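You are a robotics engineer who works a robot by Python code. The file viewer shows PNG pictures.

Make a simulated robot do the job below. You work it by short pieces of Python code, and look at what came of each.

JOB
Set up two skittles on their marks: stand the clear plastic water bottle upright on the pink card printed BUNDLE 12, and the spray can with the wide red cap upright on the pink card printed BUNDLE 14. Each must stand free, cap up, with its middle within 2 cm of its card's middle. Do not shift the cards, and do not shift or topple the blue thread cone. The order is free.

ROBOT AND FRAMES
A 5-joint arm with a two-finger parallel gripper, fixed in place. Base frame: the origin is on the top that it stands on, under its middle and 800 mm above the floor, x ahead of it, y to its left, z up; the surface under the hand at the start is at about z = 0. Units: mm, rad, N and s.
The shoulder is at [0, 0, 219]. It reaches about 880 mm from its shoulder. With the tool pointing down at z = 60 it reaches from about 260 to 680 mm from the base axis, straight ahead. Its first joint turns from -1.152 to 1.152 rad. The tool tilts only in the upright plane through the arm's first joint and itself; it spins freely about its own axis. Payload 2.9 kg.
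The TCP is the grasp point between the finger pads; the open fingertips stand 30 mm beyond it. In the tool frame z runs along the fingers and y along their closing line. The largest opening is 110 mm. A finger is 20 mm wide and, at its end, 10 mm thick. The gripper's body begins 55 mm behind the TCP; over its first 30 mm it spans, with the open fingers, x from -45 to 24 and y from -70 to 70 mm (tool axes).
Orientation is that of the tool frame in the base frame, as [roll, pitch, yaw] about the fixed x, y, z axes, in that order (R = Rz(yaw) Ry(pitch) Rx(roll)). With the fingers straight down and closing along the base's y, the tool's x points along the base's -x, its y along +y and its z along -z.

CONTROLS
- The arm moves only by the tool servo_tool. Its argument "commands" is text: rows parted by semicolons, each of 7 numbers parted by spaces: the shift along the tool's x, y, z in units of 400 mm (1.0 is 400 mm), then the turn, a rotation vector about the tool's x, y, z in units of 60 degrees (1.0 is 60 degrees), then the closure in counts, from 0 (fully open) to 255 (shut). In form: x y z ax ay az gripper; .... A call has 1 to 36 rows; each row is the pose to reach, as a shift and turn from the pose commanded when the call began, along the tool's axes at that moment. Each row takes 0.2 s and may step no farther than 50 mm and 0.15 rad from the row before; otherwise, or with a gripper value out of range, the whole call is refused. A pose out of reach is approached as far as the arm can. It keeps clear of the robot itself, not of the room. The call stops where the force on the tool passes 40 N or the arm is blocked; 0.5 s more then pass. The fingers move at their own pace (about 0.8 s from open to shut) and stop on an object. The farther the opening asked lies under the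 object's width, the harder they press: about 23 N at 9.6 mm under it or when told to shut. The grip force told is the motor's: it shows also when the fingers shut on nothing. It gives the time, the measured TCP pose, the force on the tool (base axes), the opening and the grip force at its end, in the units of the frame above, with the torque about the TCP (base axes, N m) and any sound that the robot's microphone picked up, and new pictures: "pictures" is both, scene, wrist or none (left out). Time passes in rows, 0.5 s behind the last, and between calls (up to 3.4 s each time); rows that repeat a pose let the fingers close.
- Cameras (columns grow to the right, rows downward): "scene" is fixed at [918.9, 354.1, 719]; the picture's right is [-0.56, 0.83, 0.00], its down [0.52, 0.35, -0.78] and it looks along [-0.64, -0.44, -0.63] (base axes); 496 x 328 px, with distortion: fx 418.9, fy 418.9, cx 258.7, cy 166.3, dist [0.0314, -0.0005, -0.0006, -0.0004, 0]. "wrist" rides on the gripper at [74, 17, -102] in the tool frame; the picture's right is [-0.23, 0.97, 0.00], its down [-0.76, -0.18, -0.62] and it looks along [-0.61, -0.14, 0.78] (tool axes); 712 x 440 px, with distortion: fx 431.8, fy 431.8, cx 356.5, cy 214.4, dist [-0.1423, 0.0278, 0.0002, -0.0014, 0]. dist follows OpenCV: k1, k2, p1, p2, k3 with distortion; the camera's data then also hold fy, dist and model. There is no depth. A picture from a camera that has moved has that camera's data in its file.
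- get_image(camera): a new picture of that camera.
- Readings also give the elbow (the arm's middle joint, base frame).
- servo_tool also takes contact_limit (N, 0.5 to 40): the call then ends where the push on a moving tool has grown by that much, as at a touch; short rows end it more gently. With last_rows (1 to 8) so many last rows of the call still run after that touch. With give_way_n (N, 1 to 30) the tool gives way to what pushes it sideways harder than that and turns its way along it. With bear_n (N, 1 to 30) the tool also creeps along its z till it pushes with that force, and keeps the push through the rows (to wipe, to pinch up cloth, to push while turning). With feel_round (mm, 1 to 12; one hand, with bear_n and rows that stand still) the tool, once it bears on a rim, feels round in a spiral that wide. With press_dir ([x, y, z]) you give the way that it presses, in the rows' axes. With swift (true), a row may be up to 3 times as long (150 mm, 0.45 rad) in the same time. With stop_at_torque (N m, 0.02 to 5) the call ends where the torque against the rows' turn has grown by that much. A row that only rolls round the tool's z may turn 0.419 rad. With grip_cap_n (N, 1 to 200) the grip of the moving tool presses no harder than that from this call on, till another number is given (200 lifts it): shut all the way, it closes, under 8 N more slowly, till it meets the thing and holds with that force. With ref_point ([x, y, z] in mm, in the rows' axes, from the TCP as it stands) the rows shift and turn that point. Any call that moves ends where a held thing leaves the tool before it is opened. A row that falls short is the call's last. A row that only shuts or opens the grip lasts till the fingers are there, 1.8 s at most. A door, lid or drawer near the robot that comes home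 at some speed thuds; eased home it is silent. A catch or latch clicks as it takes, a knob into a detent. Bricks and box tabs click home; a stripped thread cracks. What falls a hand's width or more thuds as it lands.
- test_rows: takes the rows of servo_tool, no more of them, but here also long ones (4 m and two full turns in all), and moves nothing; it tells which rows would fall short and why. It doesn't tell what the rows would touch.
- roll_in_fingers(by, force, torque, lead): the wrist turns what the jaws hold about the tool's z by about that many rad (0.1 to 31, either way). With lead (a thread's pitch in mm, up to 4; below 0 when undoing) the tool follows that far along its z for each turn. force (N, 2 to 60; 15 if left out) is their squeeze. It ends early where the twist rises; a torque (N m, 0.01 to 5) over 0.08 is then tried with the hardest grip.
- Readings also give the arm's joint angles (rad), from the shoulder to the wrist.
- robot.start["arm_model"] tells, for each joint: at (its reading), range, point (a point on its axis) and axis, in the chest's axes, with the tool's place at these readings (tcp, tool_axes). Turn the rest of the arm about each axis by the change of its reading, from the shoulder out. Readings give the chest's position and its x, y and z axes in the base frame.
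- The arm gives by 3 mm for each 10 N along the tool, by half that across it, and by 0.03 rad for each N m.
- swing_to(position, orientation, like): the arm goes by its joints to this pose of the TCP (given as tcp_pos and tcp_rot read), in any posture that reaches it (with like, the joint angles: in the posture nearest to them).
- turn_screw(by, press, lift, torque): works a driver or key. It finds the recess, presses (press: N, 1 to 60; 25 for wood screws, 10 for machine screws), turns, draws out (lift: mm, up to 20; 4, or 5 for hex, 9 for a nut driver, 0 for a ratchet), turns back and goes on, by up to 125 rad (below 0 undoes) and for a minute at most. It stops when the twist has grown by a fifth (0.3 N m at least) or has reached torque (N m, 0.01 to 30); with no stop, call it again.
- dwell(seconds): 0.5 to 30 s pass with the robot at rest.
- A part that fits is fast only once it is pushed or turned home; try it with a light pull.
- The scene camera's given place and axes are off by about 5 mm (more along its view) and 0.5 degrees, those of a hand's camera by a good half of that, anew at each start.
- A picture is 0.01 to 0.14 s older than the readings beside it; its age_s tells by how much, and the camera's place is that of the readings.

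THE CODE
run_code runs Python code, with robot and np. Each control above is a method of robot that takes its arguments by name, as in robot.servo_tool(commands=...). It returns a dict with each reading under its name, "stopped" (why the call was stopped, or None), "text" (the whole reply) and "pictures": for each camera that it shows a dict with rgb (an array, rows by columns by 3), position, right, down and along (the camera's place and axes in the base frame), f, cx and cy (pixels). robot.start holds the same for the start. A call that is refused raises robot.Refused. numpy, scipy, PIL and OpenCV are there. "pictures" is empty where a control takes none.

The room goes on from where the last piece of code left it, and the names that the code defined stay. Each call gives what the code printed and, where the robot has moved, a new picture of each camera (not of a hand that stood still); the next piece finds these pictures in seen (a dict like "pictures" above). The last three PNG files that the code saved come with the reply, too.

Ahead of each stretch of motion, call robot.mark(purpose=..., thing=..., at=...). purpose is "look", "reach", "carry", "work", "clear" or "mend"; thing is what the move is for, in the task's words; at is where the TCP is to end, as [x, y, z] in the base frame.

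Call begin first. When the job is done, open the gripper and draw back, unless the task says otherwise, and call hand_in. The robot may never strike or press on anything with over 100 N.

Request:
begin()

```text
The code runs in /workdir/runs/start0.
time: 0.0
tcp_pos: [415.0, 26.9, 339.5]
tcp_rot: [3.141, -0.001, -3.141]
force: [-0.9, 0.7, 0.3]
ft_torque: [-0.02, 0.0, 0.0]
opening: 110.0
gripper_force: 0.0
joint angles: [-0.063, 0.134, 0.0, 1.557, 0.0, 1.45, 0.063]
elbow: [74.9, 1.2, 550.5]
chest position: [0.7, 0.4, 218.5]
chest axes: [[1.0, 0.0, 0.0], [0.0, 1.0, 0.0], [0.0, 0.0, 1.0]]
at 0 s; pictures: scene, wrist
```

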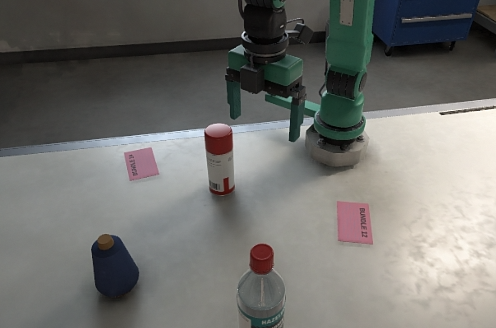

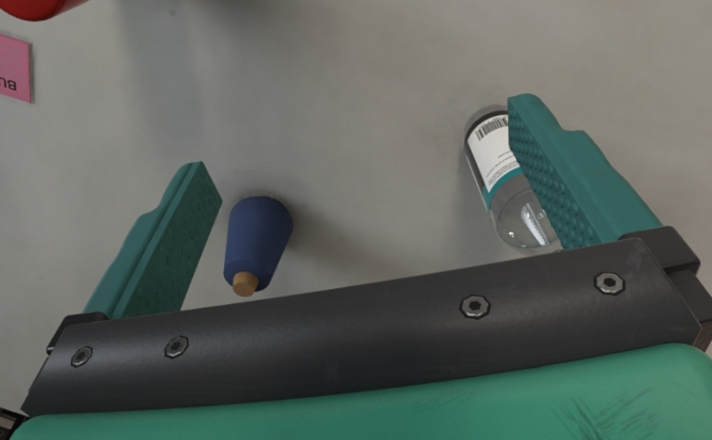

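```python
import numpy as np, cv2
from PIL import Image
s=robot.start
for k,v in s.items():
    if k!='pictures': print(k, v)
for c,p in s['pictures'].items():
    print(c,{k:v for k,v in p.items() if k!='rgb'})
    Image.fromarray(p['rgb']).resize((p['rgb'].shape[1]*3,p['rgb'].shape[0]*3),Image.LANCZOS).save(f'{c}0.png')
```

```text
stopped None
text time: 0.0
tcp_pos: [415.0, 26.9, 339.5]
tcp_rot: [3.141, -0.001, -3.141]
force: [-0.9, 0.7, 0.3]
ft_torque: [-0.02, 0.0, 0.0]
opening: 110.0
gripper_force: 0.0
joint angles: [-0.063, 0.134, 0.0, 1.557, 0.0, 1.45, 0.063]
elbow: [74.9, 1.2, 550.5]
chest position: [0.7, 0.4, 218.5]
chest axes: [[1.0, 0.0, 0.0], [0.0, 1.0, 0.0], [0.0, 0.0, 1.0]]
time 0.0
tcp_pos [415.0, 26.9, 339.5]
tcp_rot [3.141, -0.001, -3.141]
force [-0.9, 0.7, 0.3]
ft_torque [-0.02, 0.0, 0.0]
opening 110.0
gripper_force 0.0
joint angles [-0.063, 0.134, 0.0, 1.557, 0.0, 1.45, 0.063]
elbow [74.9, 1.2, 550.5]
chest position [0.7, 0.4, 218.5]
chest axes [[1.0, 0.0, 0.0], [0.0, 1.0, 0.0], [0.0, 0.0, 1.0]]
arm_model {'at': [-0.06301, 0.13387, 0.0, 1.55736, 0.0, 1.45054, 0.06301], 'range': [[-1.11701, 1.11701], [-1.46608, 2.05949], [0.0, 0.0], [0.03491, 2.56563], [0.0, 0.0], [-1.8675, 2.16421], [-3.00197, 3.00197]], 'point': [[0.0, 0.0, -119.0], [0.0, 0.0, 0.0], [13.6, 0.9, 101.1], [74.1, 4.7, 333.1], [185.3, 11.7, 348.9], [414.4, 26.1, 321.1], [414.4, 26.1, 255.1]], 'axis': [[0.0, 0.0, -1.0], [-0.0629, 0.998, 0.0], [0.0, 0.0, 0.0], [-0.0629, 0.998, 0.0], [0.0, 0.0, 0.0], [-0.0629, 0.998, 0.0], [-0.0001, 0.0, -1.0]], 'slides': [False, False, False, False, False, False, False], 'tcp': [414.4, 26.1, 120.1], 'tool_axes': [[-1.0, 0.0001, 0.0001], [0.0001, 1.0, 0.0], [-0.0001, 0.0, -1.0]]}
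scene {'position': array([918.9, 354.1, 719. ]), 'right': array([-0.5643,  0.8255,  0.    ]), 'down': array([ 0.519 ,  0.3548, -0.7777]), 'along': array([-0.642 , -0.4389, -0.6287]), 'f': 418.9, 'cx': 258.7, 'cy': 166.3, 'fy': 418.9, 'dist': array([ 0.0314, -0.0005, -0.0006, -0.0004,  0.    ]), 'model': 'radial', 'age_s': 0.109}
wrist {'position': array([340.8,  44.2, 442.4]), 'right': array([ 0.2282,  0.9736, -0.0011]), 'down': array([ 0.761 , -0.1776,  0.6239]), 'along': array([ 0.6072, -0.1432, -0.7815]), 'f': 431.8, 'cx': 356.5, 'cy': 214.4, 'fy': 431.8, 'dist': array([-0.1423,  0.0278,  0.0002, -0.0014,  0.    ]), 'model': 'radial', 'age_s': 0.106}
at 0 s; pictures: scene0.png
```

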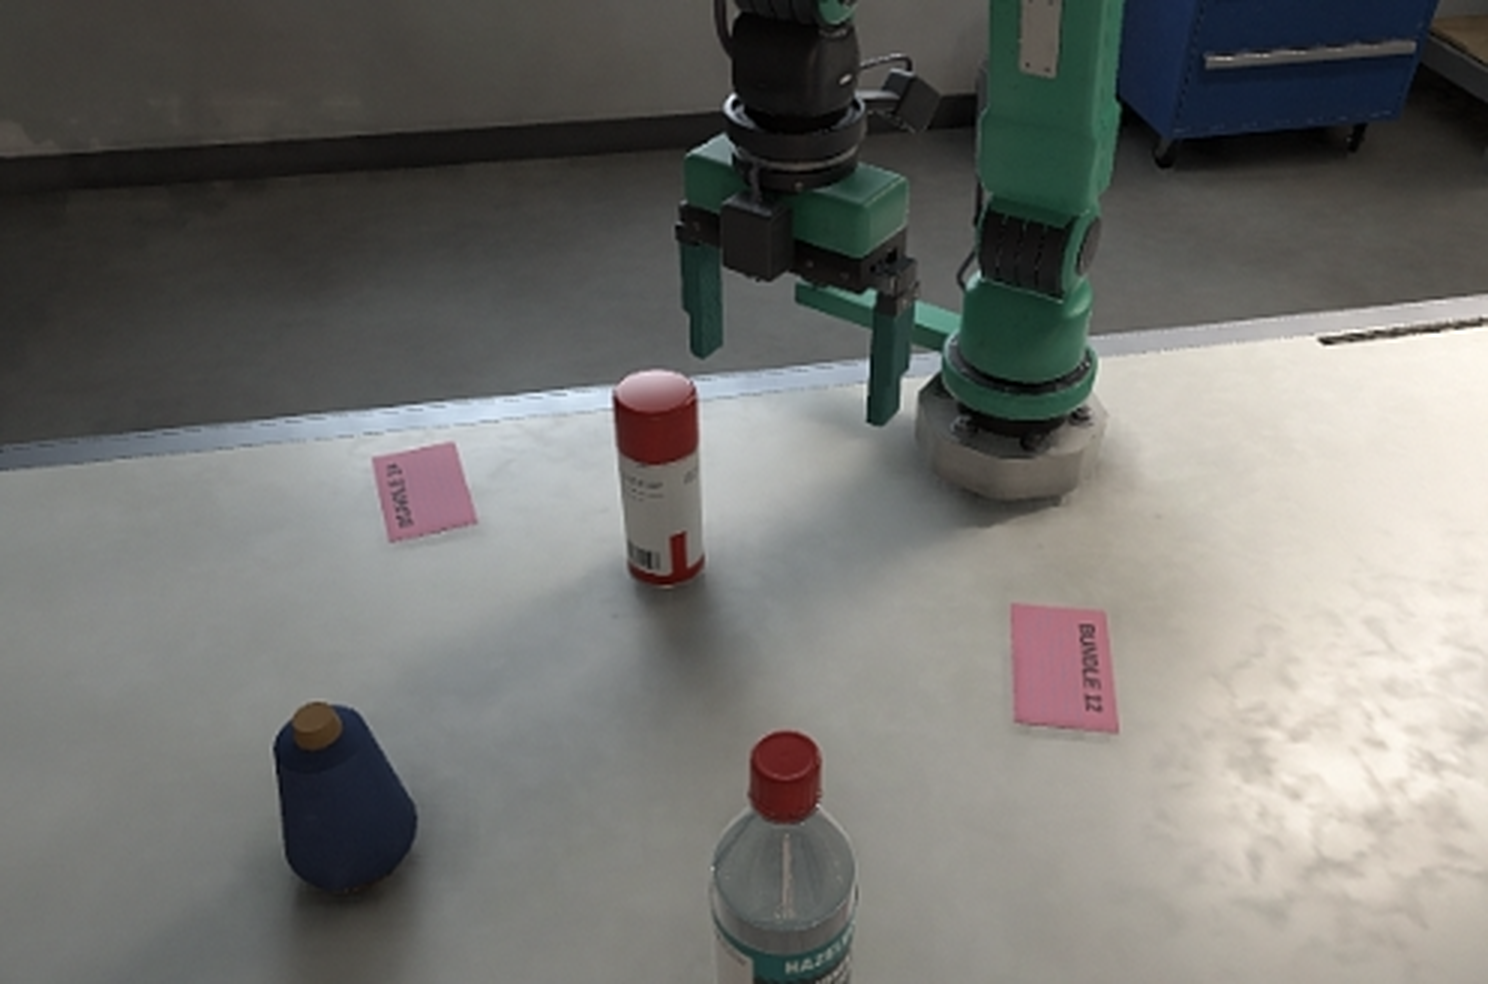

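View /workdir/runs/start0/wrist0.png

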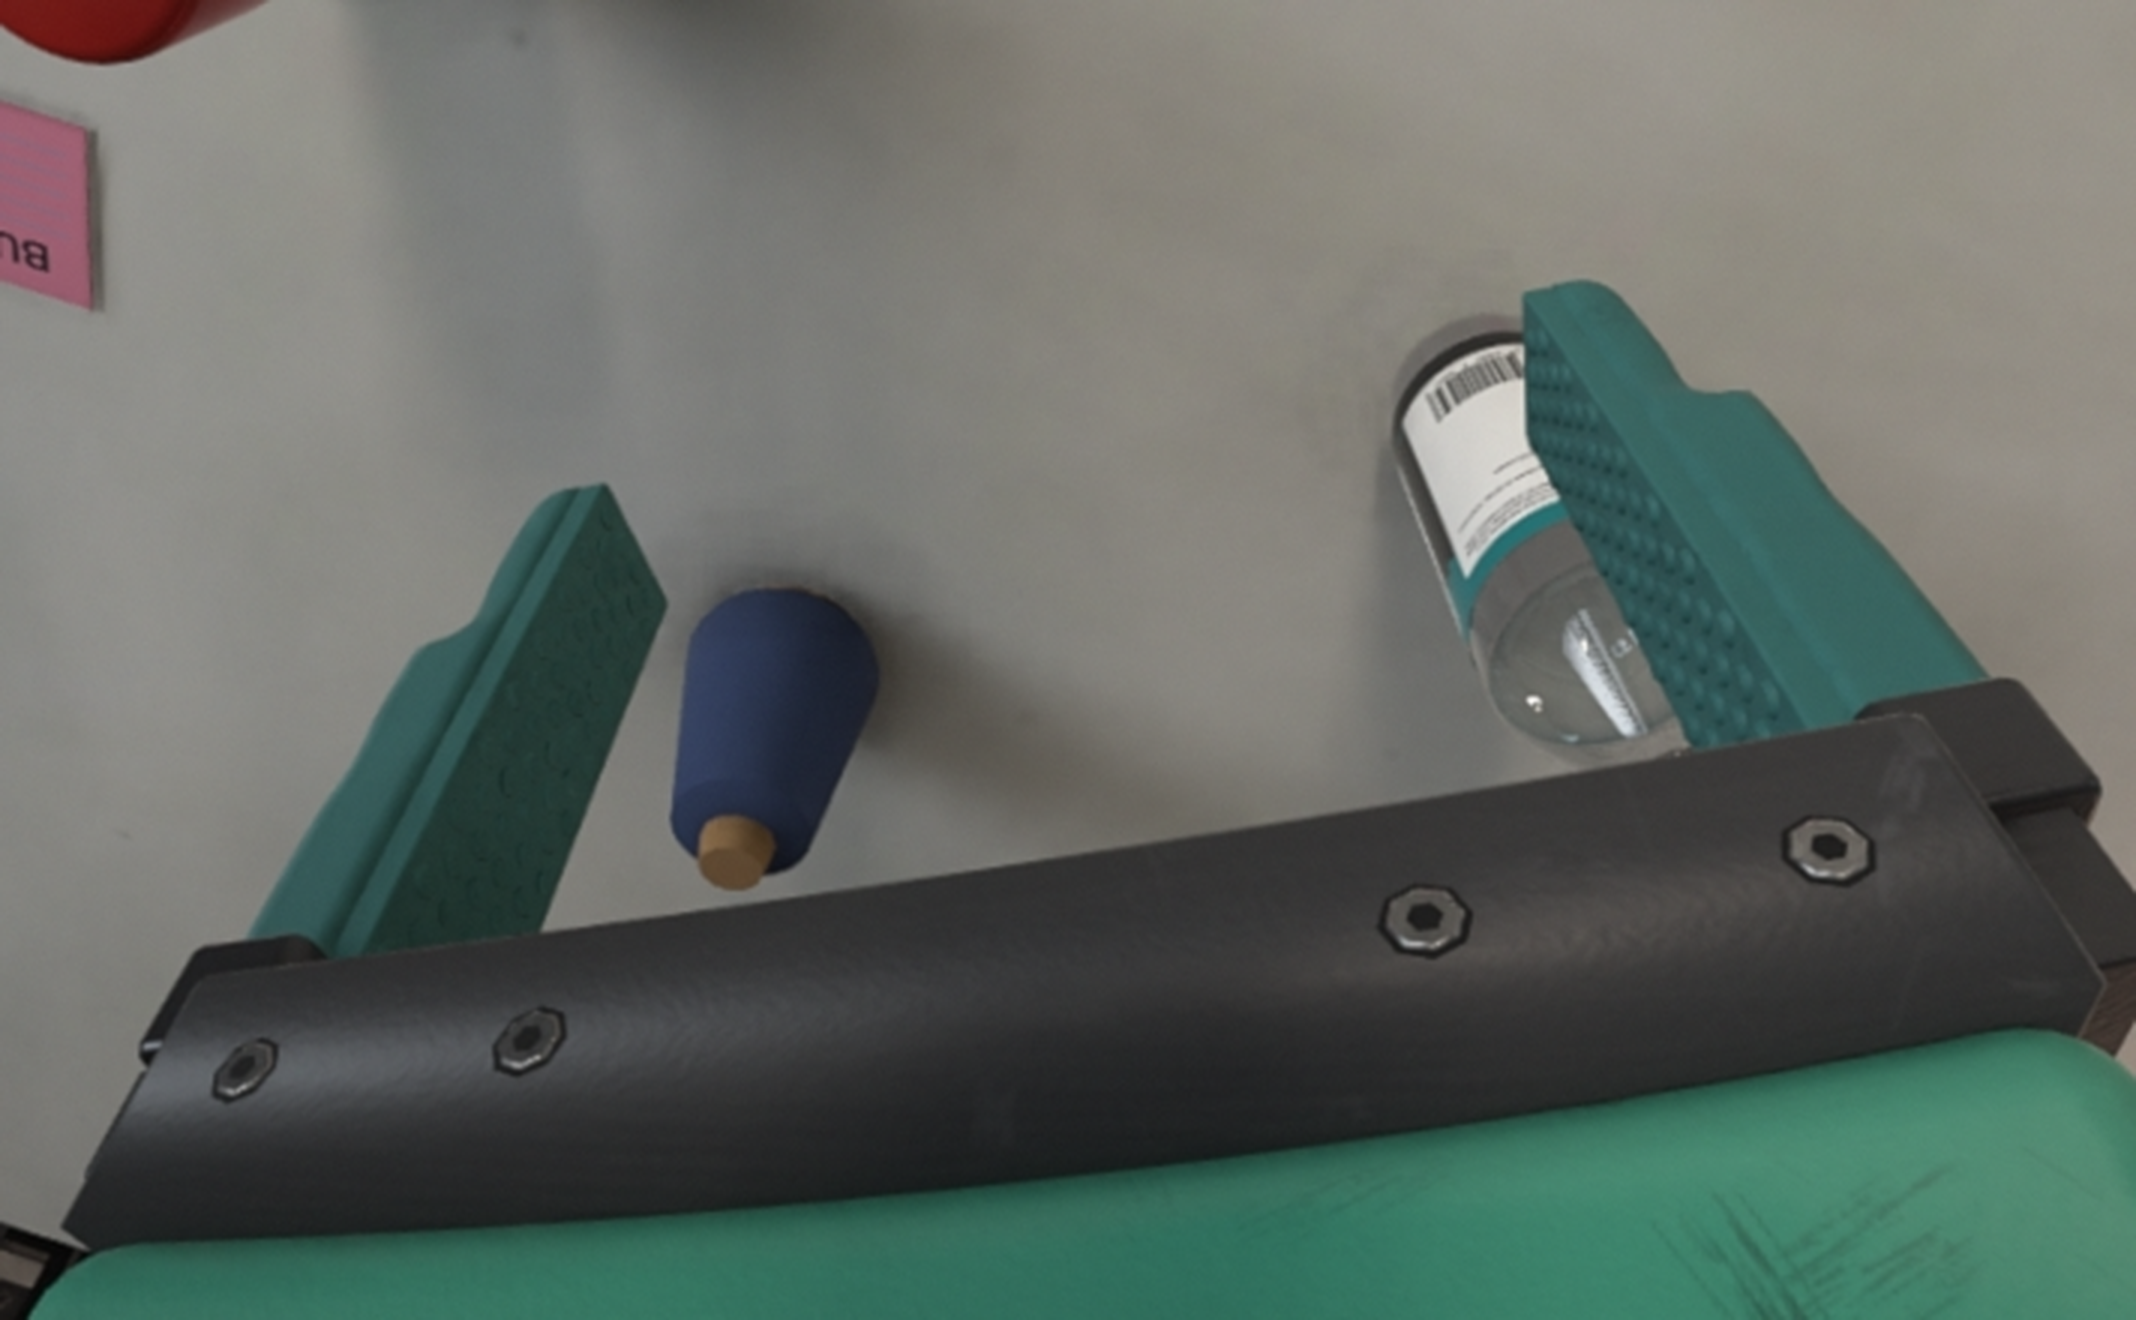

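```python
def K(p): return np.array([[p['f'],0,p['cx']],[0,p.get('fy',p['f']),p['cy']],[0,0,1.]])
def ray(p,u,v):
    n=cv2.undistortPoints(np.array([[[u,v]]],float),K(p),np.array(p['dist'],float),None,None) if False else cv2.undistortPointsIter(np.array([[[u,v]]],float),K(p),np.array(p['dist'],float),None,None,(3,50,1e-9))
    x,y=n[0,0]
    d=x*np.array(p['right'])+y*np.array(p['down'])+np.array(p['along'])
    return np.array(p['position'],float),d/np.linalg.norm(d)
def onz(p,u,v,z=0):
    o,d=ray(p,u,v); return o+d*(z-o[2])/d[2]
def proj(p,P):
    P=np.atleast_2d(np.array(P,float))-np.array(p['position'])
    c=np.stack([P@np.array(p['right']),P@np.array(p['down']),P@np.array(p['along'])],1)
    uv,_=cv2.projectPoints(c,np.zeros(3),np.zeros(3),K(p),np.array(p['dist'],float))
    return uv[:,0]
def tri(rs):
    A=np.zeros((3,3));b=np.zeros(3)
    for o,d in rs:
        M=np.eye(3)-np.outer(d,d);A+=M;b+=M@o
    X=np.linalg.solve(A,b)
    return X,[np.linalg.norm(np.cross(X-o,d)) for o,d in rs]
def crop(p,x0,y0,x1,y1,k,name,grid=True,pts=None,gam=1.0):
    a=p['rgb'][y0:y1,x0:x1]
    if gam!=1: a=(255*(a/255.)**gam).astype(np.uint8)
    im=cv2.resize(a,None,fx=k,fy=k,interpolation=cv2.INTER_CUBIC).copy()
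    if grid:
        for x in range((x0//10+1)*10,x1,10):
            X=int((x-x0+.5)*k); cv2.line(im,(X,0),(X,8),(255,255,0),1); cv2.putText(im,str(x),(X-12,20),0,0.4,(255,255,0),1)
        for y in range((y0//10+1)*10,y1,10):
            Y=int((y-y0+.5)*k); cv2.line(im,(0,Y),(8,Y),(255,255,0),1); cv2.putText(im,str(y),(10,Y+4),0,0.4,(255,255,0),1)
    if pts is not None:
        for u,v in pts:
            cv2.circle(im,(int(round((u-x0+.5)*k-.5)),int(round((v-y0+.5)*k-.5))),1,(0,255,0),-1)
    Image.fromarray(im).save(name)
S0=s['pictures']['scene'];W0=s['pictures']['wrist']
crop(S0,110,135,175,190,14,'a.png')
crop(S0,325,190,390,255,14,'b.png')
crop(S0,190,115,255,205,11,'c.png')
f=lambda u,v:((u+.5)/3-.5,(v+.5)/3-.5)
for nm,cs in (('14',[(372,457),(454,442),(478,523),(390,542)]),('12',[(1011,602),(1105,610),(1119,733),(1014,723)])):
    P=np.array([onz(S0,*f(*c)) for c in cs]);print(nm,P.round(1),P.mean(0),[np.linalg.norm(P[i]-P[i-1]).round(1) for i in range(4)])
print('card14 wrist',onz(W0,*f(87,128)),onz(W0,*f(92,310)))
print('cone top',tri([ray(S0,*f(316,718)),ray(W0,*f(732,866))]))
```

```text
14 [[ 347.8 -500.7    0. ]
 [ 287.  -454.5    0. ]
 [ 361.6 -348.6    0. ]
 [ 423.2 -393.2    0. ]] [ 354.90018634 -424.26595571    0.        ] [np.float64(131.3), np.float64(76.3), np.float64(129.5), np.float64(76.0)]
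12 [[186.4  87.4   0. ]
 [151.6 155.    0. ]
 [268.3 215.2   0. ]
 [303.4 147.1   0. ]] [227.42971081 151.19447961   0.        ] [np.float64(131.3), np.float64(76.1), np.float64(131.3), np.float64(76.5)]
card14 wrist [ 3.72198046e+02 -3.27135036e+02 -5.68434189e-14] [ 434.03256769 -371.74934539    0.        ]
cone top (array([ 654.58983093, -158.7738913 ,  135.08937694]), [np.float64(4.998239374156664), np.float64(4.998239374156672)])
at 0 s; pictures: a.png, b.png, c.png
```

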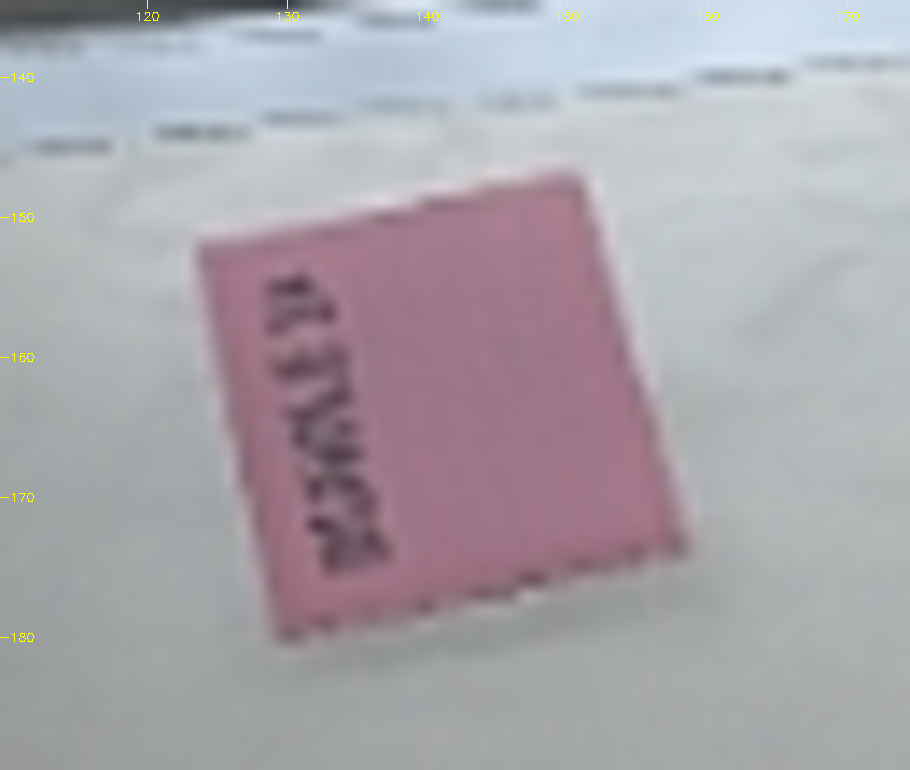

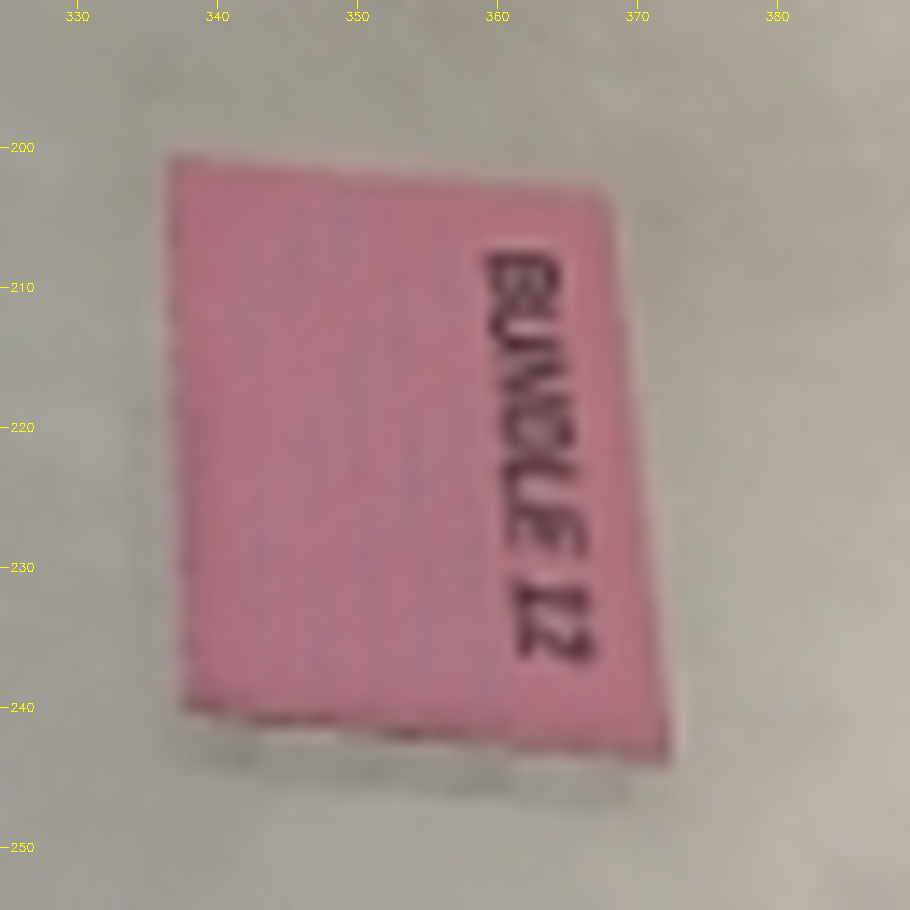

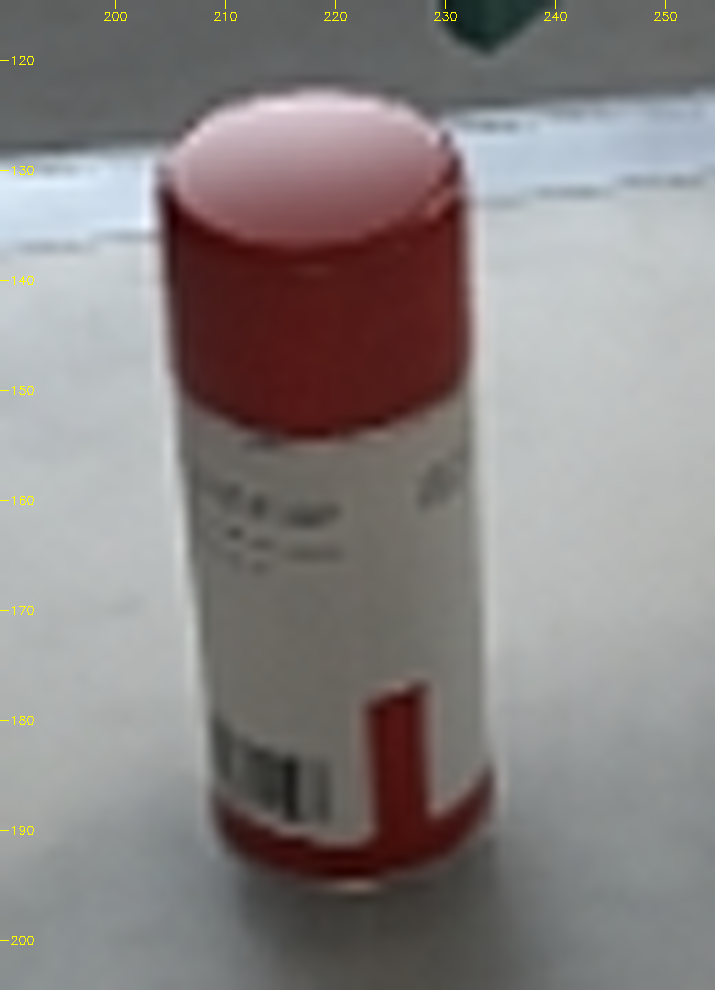

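```python
crop(S0,225,235,300,328,10,'a.png',gam=0.7)
crop(W0,450,90,580,265,6,'b.png',gam=0.8)
crop(S0,215,30,380,180,6,'c.png',gam=0.6)
B=onz(S0,221.5,186.5);print('can base',B)
for z in (140,150,160,170,180): print(z,onz(S0,218,130,z))
for z in (180,200,220,240,260,280): print('bottle cap',z,onz(S0,262,251.5,z))
print('bottle base wrist',onz(W0,*f(1490,410)))
```

```text
can base [ 307.08076973 -180.21649261    0.        ]
140 [ 266.88710906 -212.9337369   140.        ]
150 [ 278.14812617 -203.14040811  150.        ]
160 [ 289.40914329 -193.34707932  160.        ]
170 [ 300.6701604  -183.55375053  170.        ]
180 [ 311.93117752 -173.76042174  180.        ]
bottle cap 180 [548.26112811 107.25738209 180.        ]
bottle cap 200 [562.01396195 116.4166629  200.        ]
bottle cap 220 [575.76679578 125.57594372 220.        ]
bottle cap 240 [589.51962962 134.73522453 240.        ]
bottle cap 260 [603.27246346 143.89450534 260.        ]
bottle cap 280 [617.02529729 153.05378616 280.        ]
bottle base wrist [608.17981127 148.65296627   0.        ]
at 0 s; pictures: a.png, b.png, c.png
```

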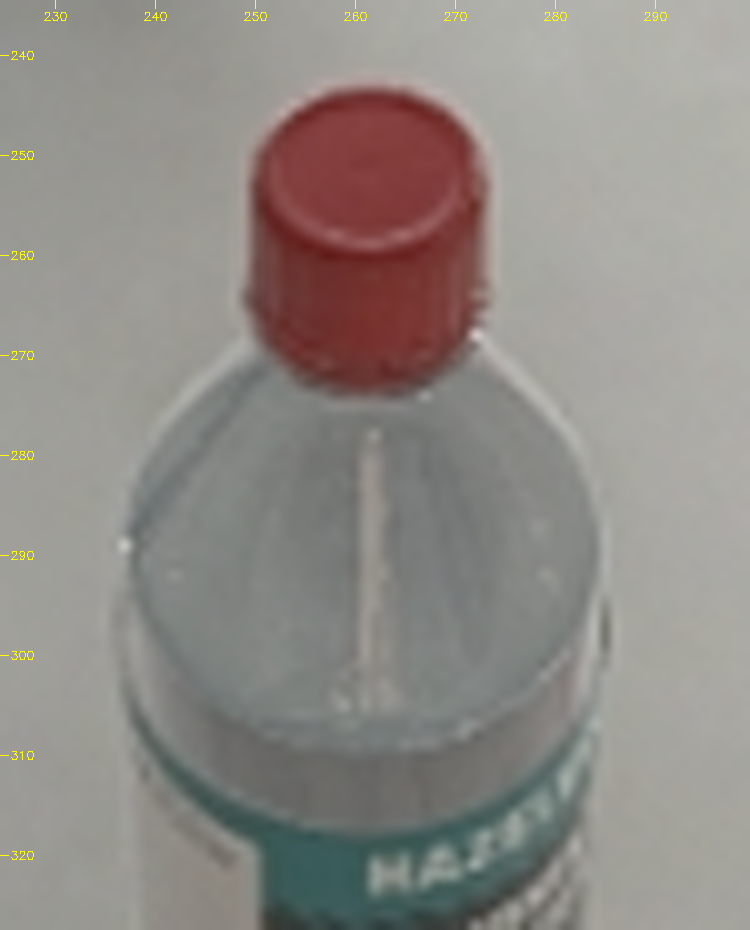

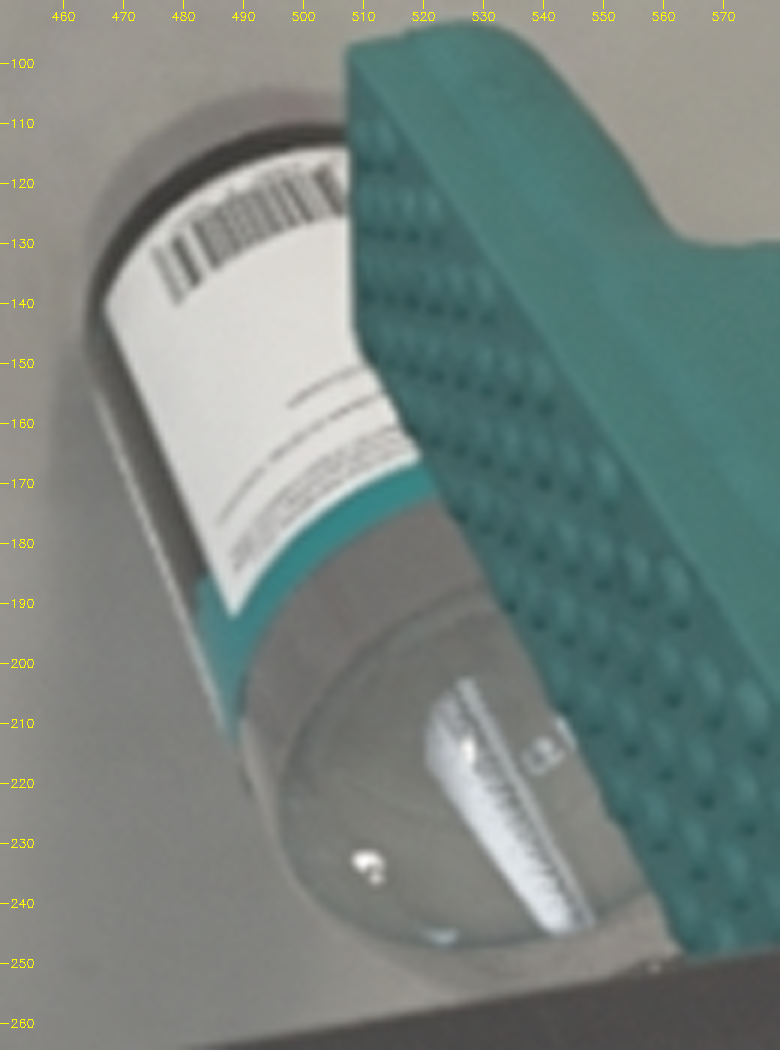

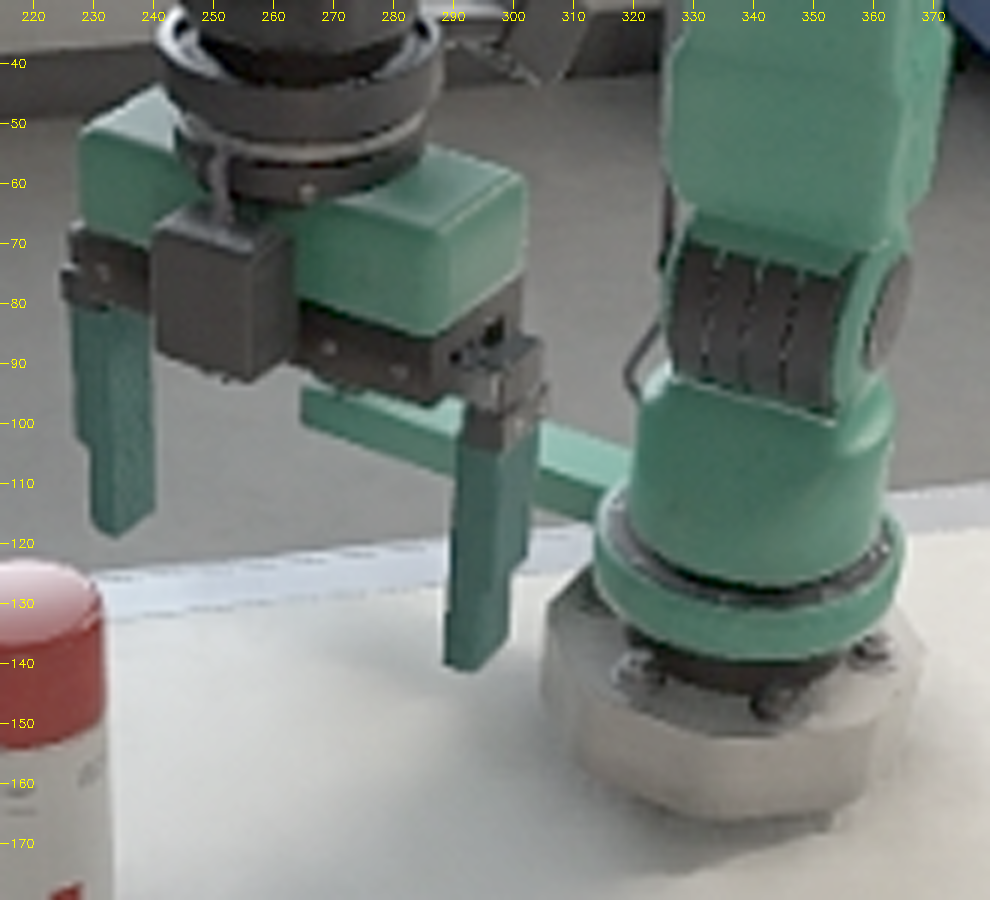

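```python
from scipy.spatial.transform import Rotation as Rot
def Rof(r): return Rot.from_euler('xyz',r['tcp_rot']).as_matrix()
def t2b(r,P): return np.array(r['tcp_pos'])+np.atleast_2d(P)@Rof(r).T
T=np.array([[-10,-65,30],[-10,-55,30],[10,-55,30],[-10,55,30],[-10,65,30],[10,65,30]])
print(proj(S0,t2b(s,T)).round(1))
print([(229.6,117),(233.8,119),(240.3,114.8),(288.5,140),(293.5,141.5),(299,136)])
T2=np.array([[10,-55,30],[-10,-55,30],[10,55,30],[-10,55,30]])
print(proj(W0,t2b(s,T2)).round(1))
print([np.round(f(*c),1) for c in [(605,484),(667,603),(1523,294),(1527,437)]])
print(proj(S0,[[0,0,0],[0,0,50],[0,0,100],[0,0,219]]))
am=s['arm_model']
def fk(q):
    R=np.eye(3);t=np.zeros(3)
    for i in range(7):
        a=np.array(am['axis'][i]);
        if not a.any(): continue
        p=np.array(am['point'][i]);Ri=Rot.from_rotvec(a/np.linalg.norm(a)*(q[i]-am['at'][i])).as_matrix()
        t=t+R@(p-Ri@p);R=R@Ri
    return R@np.array(am['tcp'])+t+np.array([0,0,219]),R@np.array(am['tool_axes']).T
print(fk(am['at']))
def Rdown(yaw,tilt=0,az=0):
    R0=np.diag([-1.,1,-1])
    ax=np.array([-np.sin(az),np.cos(az),0])
    return Rot.from_rotvec(-ax*tilt).as_matrix()@Rot.from_euler('z',yaw).as_matrix()@R0
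def row(p0,R0,p,R,g):
    d=R0.T@(np.array(p)-p0)/400; rv=Rot.from_matrix(R0.T@R).as_rotvec()/np.radians(60)
    return ' '.join(f'{x:.5f}' for x in list(d)+list(rv))+f' {g:.0f}'
p0=np.array(s['tcp_pos']);R0=Rof(s)
for P in ([608,149,250],[608,149,280],[608,149,310],[608,149,340],[235,160,250],[235,160,320],[235,160,360],[312,-170,150],[365,-403,150],[365,-403,280]):
    az=np.arctan2(P[1],P[0])
    print(P,robot.test_rows(commands=row(p0,R0,P,Rdown(az),0))['text'])
```

```text
[[233.4 123.1]
 [237.9 124.8]
 [244.5 119.8]
 [291.3 145.5]
 [296.6 147.5]
 [302.6 141.6]]
[(229.6, 117), (233.8, 119), (240.3, 114.8), (288.5, 140), (293.5, 141.5), (299, 136)]
[[202.9 155.8]
 [224.9 198.9]
 [513.   90.4]
 [514.4 142.4]]
[array([201.3, 161. ]), array([222. , 200.7]), array([507.3,  97.7]), array([508.7, 145.3])]
[[337.92138281 151.09926506]
 [340.07381914 136.69672011]
 [342.35292232 121.48507564]
 [348.36104284  81.57047143]]
(array([414.4,  26.1, 339.1]), array([[-1.e+00,  1.e-04, -1.e-04],
       [ 1.e-04,  1.e+00,  0.e+00],
       [ 1.e-04,  0.e+00, -1.e+00]]))
[608, 149, 250] every row is in reach
[608, 149, 280] every row is in reach
[608, 149, 310] would fall short: row 1 (row 1: the arm is stretched; short by 8.0 mm and 0.0 rad; no clear posture reaches the last pose from here; it does with the tool turned by [0.122, -0.506, 0.0] rad about the base axes)
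[608, 149, 340] would fall short: row 1 (row 1: the arm is stretched; short by 23.0 mm and 0.017 rad; no clear posture reaches the last pose from here; it does with the tool turned by [0.122, -0.506, 0.0] rad about the base axes)
[235, 160, 250] every row is in reach
[235, 160, 320] every row is in reach
[235, 160, 360] every row is in reach
[312, -170, 150] every row is in reach
[365, -403, 150] every row is in reach
[365, -403, 280] every row is in reach
at 0 s; pictures: scene, wrist
```

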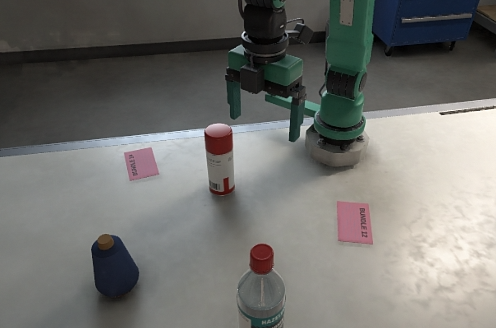

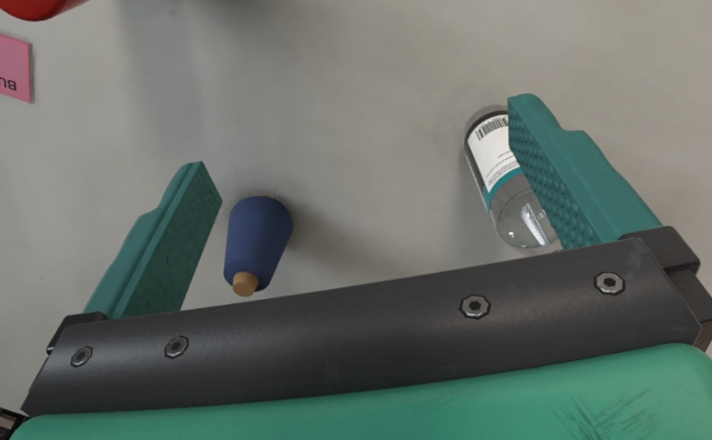

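```python
from scipy.optimize import least_squares
from scipy.ndimage import map_coordinates
def adj(p,x):
    # x: shift (mm) and turn (deg) in camera's own axes
    M=np.stack([p['right'],p['down'],p['along']],1)
    U,_,Vt=np.linalg.svd(M);M=U@Vt
    q=dict(p);q['position']=np.array(p['position'])+M@x[:3]
    M2=M@Rot.from_rotvec(np.radians(x[3:6])).as_matrix()
    q['right'],q['down'],q['along']=M2.T
    return q
def card_corners(p,cs):
    a=p['rgb'].astype(float);ch=a[...,1]
    cs=np.array(cs,float);L=[]
    for i in range(4):
        A,B=cs[i],cs[(i+1)%4];t=(B-A)/np.linalg.norm(B-A);n=np.array([t[1],-t[0]])
        if n@((A+B)/2-cs.mean(0))<0:n=-n
        E=[]
        for s_ in np.linspace(.12,.88,25):
            c=A+(B-A)*s_;ts=np.linspace(-3,3,61);P=c+ts[:,None]*n
            v=map_coordinates(a[...,0]-a[...,1],[P[:,1],P[:,0]],order=1)
            m=(v[:6].mean()+v[-6:].mean())/2;k=np.argmin(abs(v-m));E.append(P[k])
        E=np.array(E);c=E.mean(0);d=np.linalg.svd(E-c)[2][0];L.append((c,d))
    out=[]
    for i in range(4):
        (c1,d1),(c2,d2)=L[i-1],L[i];t=np.linalg.solve(np.stack([d1,-d2],1),c2-c1);out.append(c1+t[0]*d1)
    return np.array(out)
c14=card_corners(S0,[f(*c) for c in [(372,457),(454,442),(478,523),(390,542)]])
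c12=card_corners(S0,[f(*c) for c in [(1011,602),(1105,610),(1119,733),(1014,723)]])
print(c14.round(1),c12.round(1))
def cardpts(c,L,Wd,z=1):
    u=np.array([np.cos(c[2]),np.sin(c[2])]);v=np.array([-u[1],u[0]])
    return np.array([[*(c[:2]+a*L/2*u+b*Wd/2*v),z] for a,b in ((-1,-1),(-1,1),(1,1),(1,-1))])
fS=np.array([(229.6,117),(233.8,119),(240.3,114.8),(288.5,140),(293.5,141.5),(299,136)])
fW=np.array([f(*c) for c in [(605,484),(667,603),(1523,294),(1527,437)]])
def res(x):
    S=adj(S0,x[:6]);W=adj(W0,x[6:12])
    r=[x[:3]/[5,5,8],x[3:6]/.5,x[6:9]/3,x[9:12]/.3]
    r.append(((proj(S,t2b(s,T))-fS)/.8).ravel())
    r.append(((proj(W,t2b(s,T2))-fW)/3).ravel())
    A=cardpts(x[12:15],x[18],x[19]);B=cardpts(x[15:18],x[18],x[19])
    r.append(((proj(S,A)-c14)/.4).ravel());r.append(((proj(S,B)-c12)/.4).ravel())
    r.append(((proj(W,A[2:])-np.array([f(87,128),f(92,310)]))/1).ravel())
    r.append(((proj(S,x[20:23])-f(316,718))/.7).ravel());r.append(((proj(W,x[20:23])-f(732,866))/1).ravel())
    r.append((proj(S,[0,0,100])[0,:1]-339.5)/1)
    return np.concatenate(r)
x0=np.r_[np.zeros(12),360,-410,0.95,230,155,0.47,127,76,654,-158,135]
o=least_squares(res,x0);X=o.x;print(X.round(2),o.cost);print(np.sqrt(np.diag(np.linalg.inv(o.jac.T@o.jac))).round(2))
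S=adj(S0,X[:6]);W=adj(W0,X[6:12])
print('can base',onz(S,221.5,186.5))
for z in (160,170,180): print(z,onz(S,218,130,z))
for z in (240,250,260,280): print('bottle cap',z,onz(S,261.3,251.3,z))
print('bottle base wrist',onz(W,*f(1490,410)))
def circ(c,r,z,n=60):
    t=np.linspace(0,2*np.pi,n,endpoint=False);return np.stack([c[0]+r*np.cos(t),c[1]+r*np.sin(t),np.full(n,z)],1)
bc=[606,149]
pts=np.vstack([circ(bc,35,z) for z in (3,150,180)]+[circ(bc,16,z) for z in (230,255)])
crop(S0,225,235,300,328,10,'a.png',gam=0.7,pts=proj(S,pts))
crop(W0,450,90,600,300,5,'b.png',gam=0.8,pts=proj(W,pts))
```

```text
[[123.2 152.1]
 [151.  146.5]
 [158.9 173.8]
 [129.2 180.5]] [[336.3 200.5]
 [368.1 203.2]
 [372.7 243.8]
 [337.7 240.4]]
[ 1.3600e+00  2.3700e+00  4.5600e+00 -5.5000e-01  3.9000e-01  4.0000e-02
  1.4000e+00 -1.1200e+00 -1.7600e+00  6.0000e-02 -0.0000e+00 -7.0000e-02
  3.6448e+02 -3.9940e+02  9.5000e-01  2.3905e+02  1.6420e+02  4.7000e-01
  1.2689e+02  7.5810e+01  6.5437e+02 -1.5432e+02  1.3009e+02] 3.795521776079386
[2.54 2.97 4.47 0.22 0.19 0.25 0.93 0.89 1.34 0.24 0.24 0.2  2.15 2.53
 0.01 2.74 1.82 0.01 1.35 0.69 2.08 1.94 1.91]
can base [ 316.57055598 -161.45847524    0.        ]
160 [ 301.56564668 -172.69950868  160.        ]
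170 [ 312.65859412 -163.19618853  170.        ]
180 [ 323.75154156 -153.69286839  180.        ]
bottle cap 240 [594.66085605 143.34452726 240.        ]
bottle cap 250 [601.44522442 147.78728455 250.        ]
bottle cap 260 [608.2295928  152.23004184 260.        ]
bottle cap 280 [621.79832955 161.11555641 280.        ]
bottle base wrist [606.10347814 150.54822468   0.        ]
at 0 s; pictures: a.png, b.png
```

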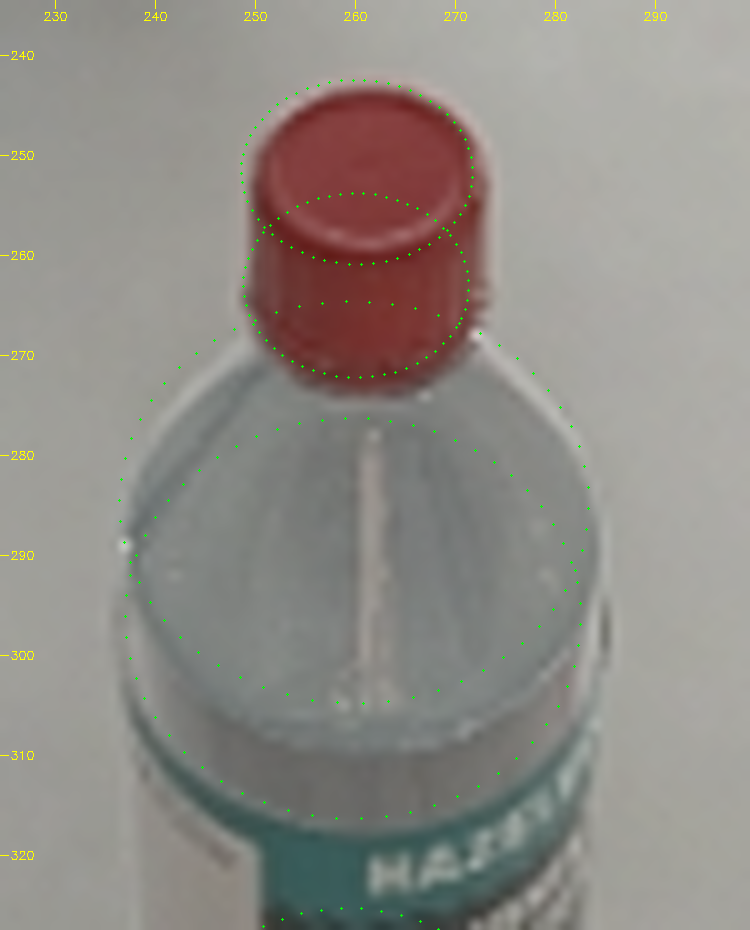

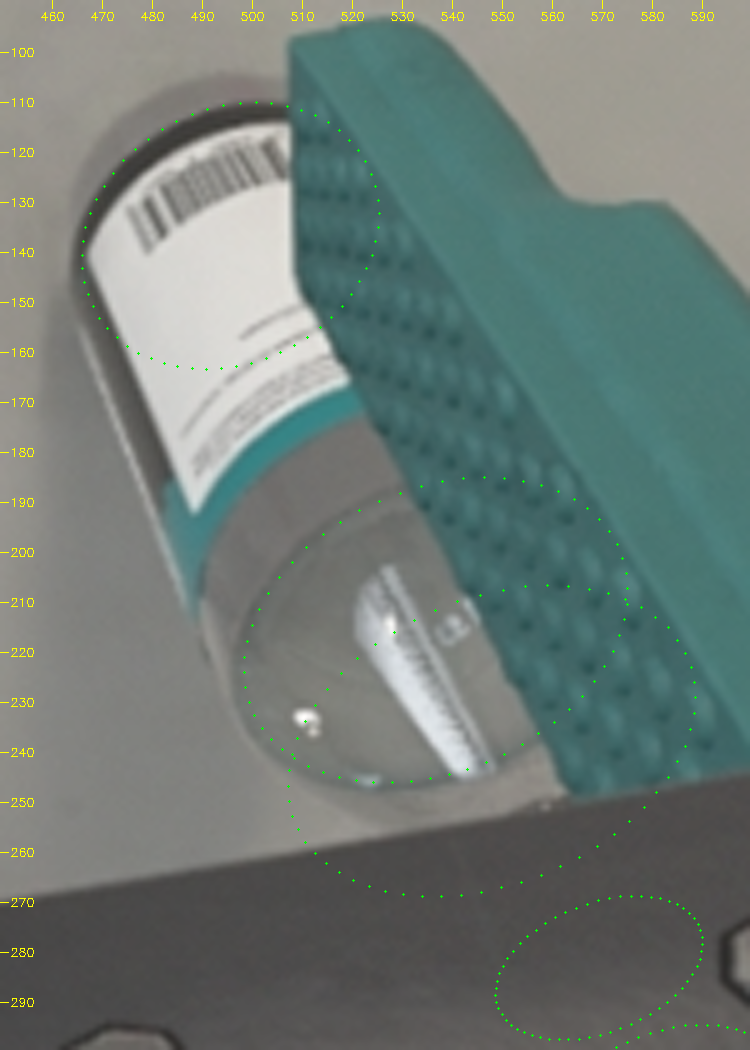

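```python
print(tri([ray(S,260.7,291.5),ray(W,535,217)]))
bc=[595,143.5]
pts=np.vstack([circ(bc,36,z) for z in (5,130,157)]+[circ(bc,16,z) for z in (212,239)])
crop(S0,225,235,300,328,10,'a.png',gam=0.7,pts=proj(S,pts))
crop(W0,450,90,600,300,5,'b.png',gam=0.8,pts=proj(W,pts))
cc=[316.5,-161]
pts=np.vstack([circ(cc,32,z) for z in (2,120,170)])
crop(S0,190,115,255,205,11,'c.png',pts=proj(S,pts))
print(proj(W,circ(cc,32,170,12)).round(0))
```

```text
(array([601.69143429, 146.7929033 , 153.57654129]), [np.float64(0.7884073178199992), np.float64(0.7884073178199584)])
[[ 46.  18.]
 [ 62.   3.]
 [ 68. -21.]
 [ 60. -50.]
 [ 40. -75.]
 [ 13. -90.]
 [-13. -88.]
 [-29. -71.]
 [-31. -43.]
 [-20. -15.]
 [  0.   7.]
 [ 24.  19.]]
at 0 s; pictures: a.png, b.png, c.png
```

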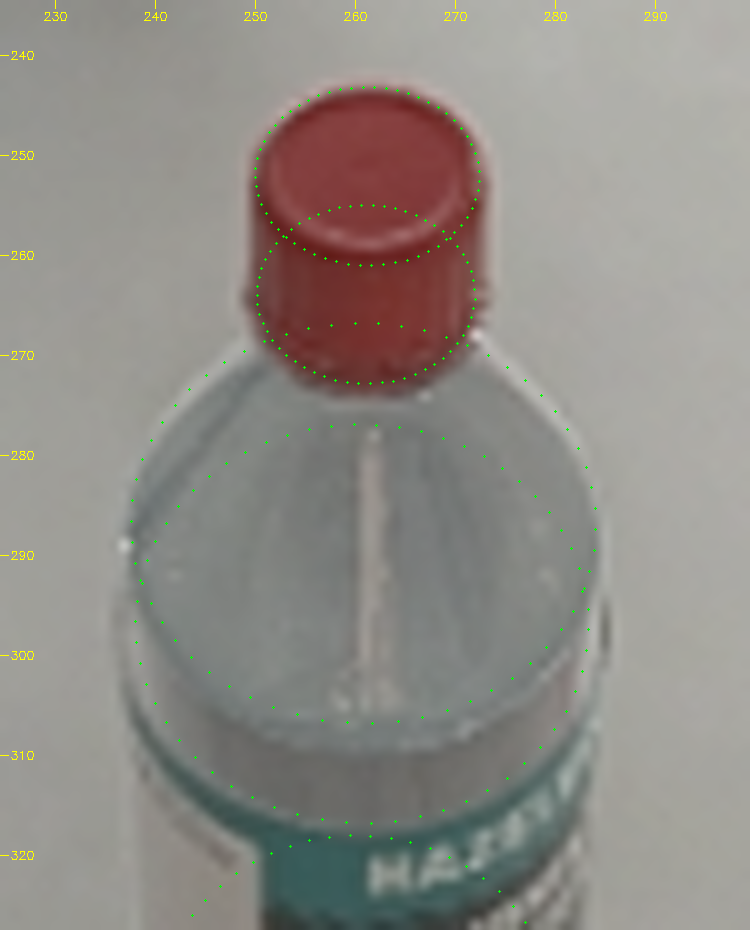

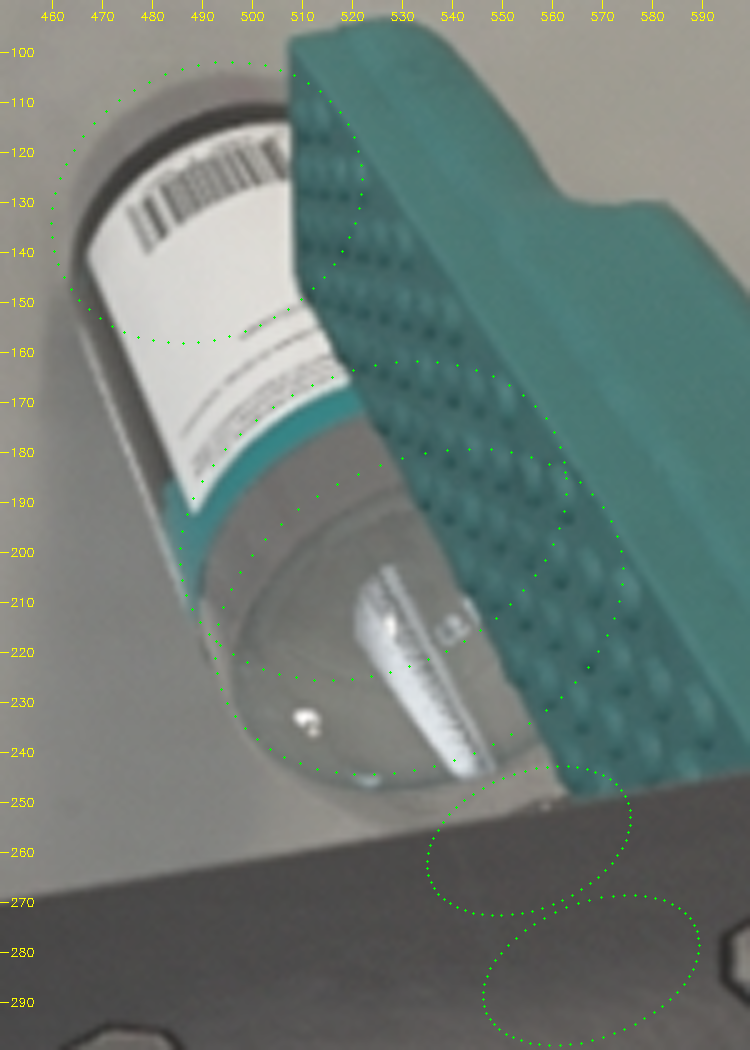

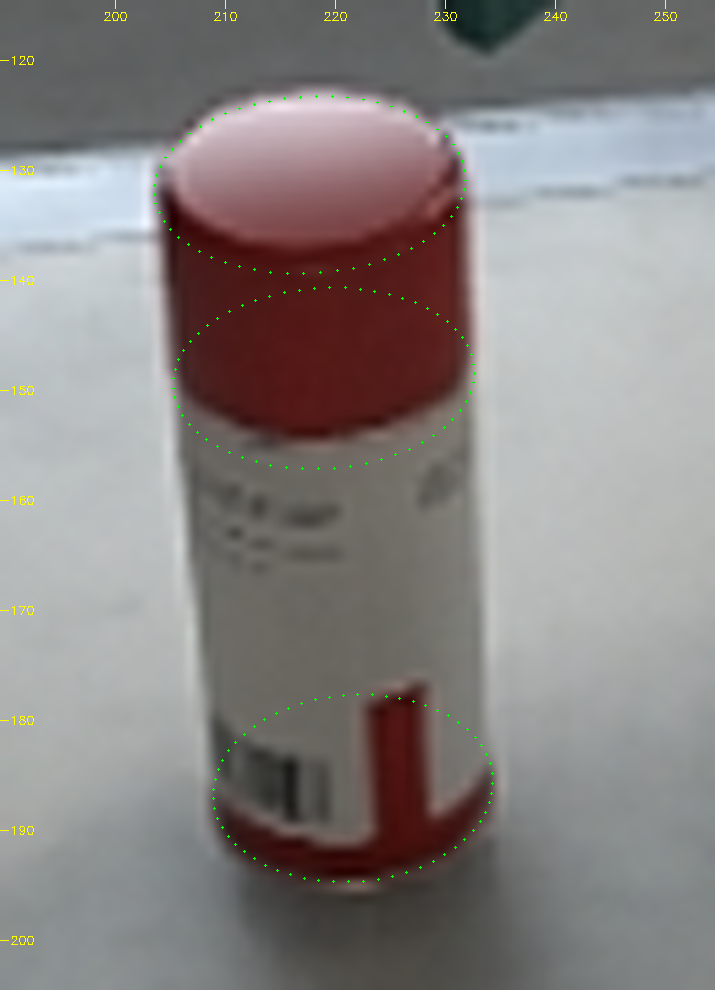

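```python
from scipy.interpolate import CubicSpline, PchipInterpolator
cmd={'p':np.array(s['tcp_pos'],float),'yaw':0.0,'g':0}
def bez(P,n=400):
    P=np.array(P,float);t=np.linspace(0,1,n)[:,None,None];Q=np.repeat(P[None],n,0)
    while Q.shape[1]>1: Q=(1-t)*Q[:,:-1]+t*Q[:,1:]
    return Q[:,0]
def plan(curve,yaw1,n,g1=None,ease='both'):
    curve=np.array(curve,float)
    L=np.r_[0,np.cumsum(np.linalg.norm(np.diff(curve,axis=0),axis=1))]
    t=np.arange(1,n+1)/n
    u=(1-np.cos(np.pi*t))/2 if ease=='both' else t
    g1=cmd['g'] if g1 is None else g1
    return [(np.array([np.interp(a*L[-1],L,curve[:,k]) for k in range(3)]),cmd['yaw']+(yaw1-cmd['yaw'])*a,cmd['g']+(g1-cmd['g'])*a) for a in u]
def text(pl): return '; '.join(row(cmd['p'],Rdown(cmd['yaw']),p,Rdown(y),g) for p,y,g in pl)
def go(pl,**kw):
    r=robot.servo_tool(commands=text(pl),**kw)
    if r['stopped'] is None: cmd.update(p=np.array(pl[-1][0]),yaw=pl[-1][1],g=pl[-1][2])
    else: cmd.update(p=np.array(r['tcp_pos'],float),g=pl[-1][2])
    print(r['text']);print('stopped',r['stopped'],'cmd',cmd);return r
bc=np.array([601,147.]);az=np.arctan2(bc[1],bc[0]);er=np.array([np.cos(az),np.sin(az)])
pre=np.r_[bc-35*er,278]
pl=plan(bez([cmd['p'],np.r_[bc-110*er,325],pre]),az,9)
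print(robot.test_rows(commands=text(pl))['text'])
robot.mark(purpose='reach',thing='clear plastic water bottle',at=[601,147,254])
r1=go(pl)
```

```text
every row is in reach
time: 2.5
tcp_pos: [565.9, 138.1, 278.8]
tcp_rot: [3.141, -0.003, -2.901]
force: [-0.8, 0.3, 0.8]
ft_torque: [-0.02, 0.02, 0.0]
opening: 110.0
gripper_force: 0.0
joint angles: [-0.237, 0.707, 0.0, 0.89, 0.0, 1.546, -0.003]
elbow: [238.9, 56.9, 460.1]
joints allow a turn about the tool's z of: [2.967, -2.967]
chest position: [0.7, 0.4, 218.5]
chest axes: [[1.0, 0.0, 0.0], [0.0, 1.0, 0.0], [0.0, 0.0, 1.0]]
stopped None cmd {'p': array([567.00219495, 138.6843971 , 278.        ]), 'yaw': np.float64(0.23988266647195094), 'g': np.float64(0.0)}
at 2 s; pictures: scene, wrist
```

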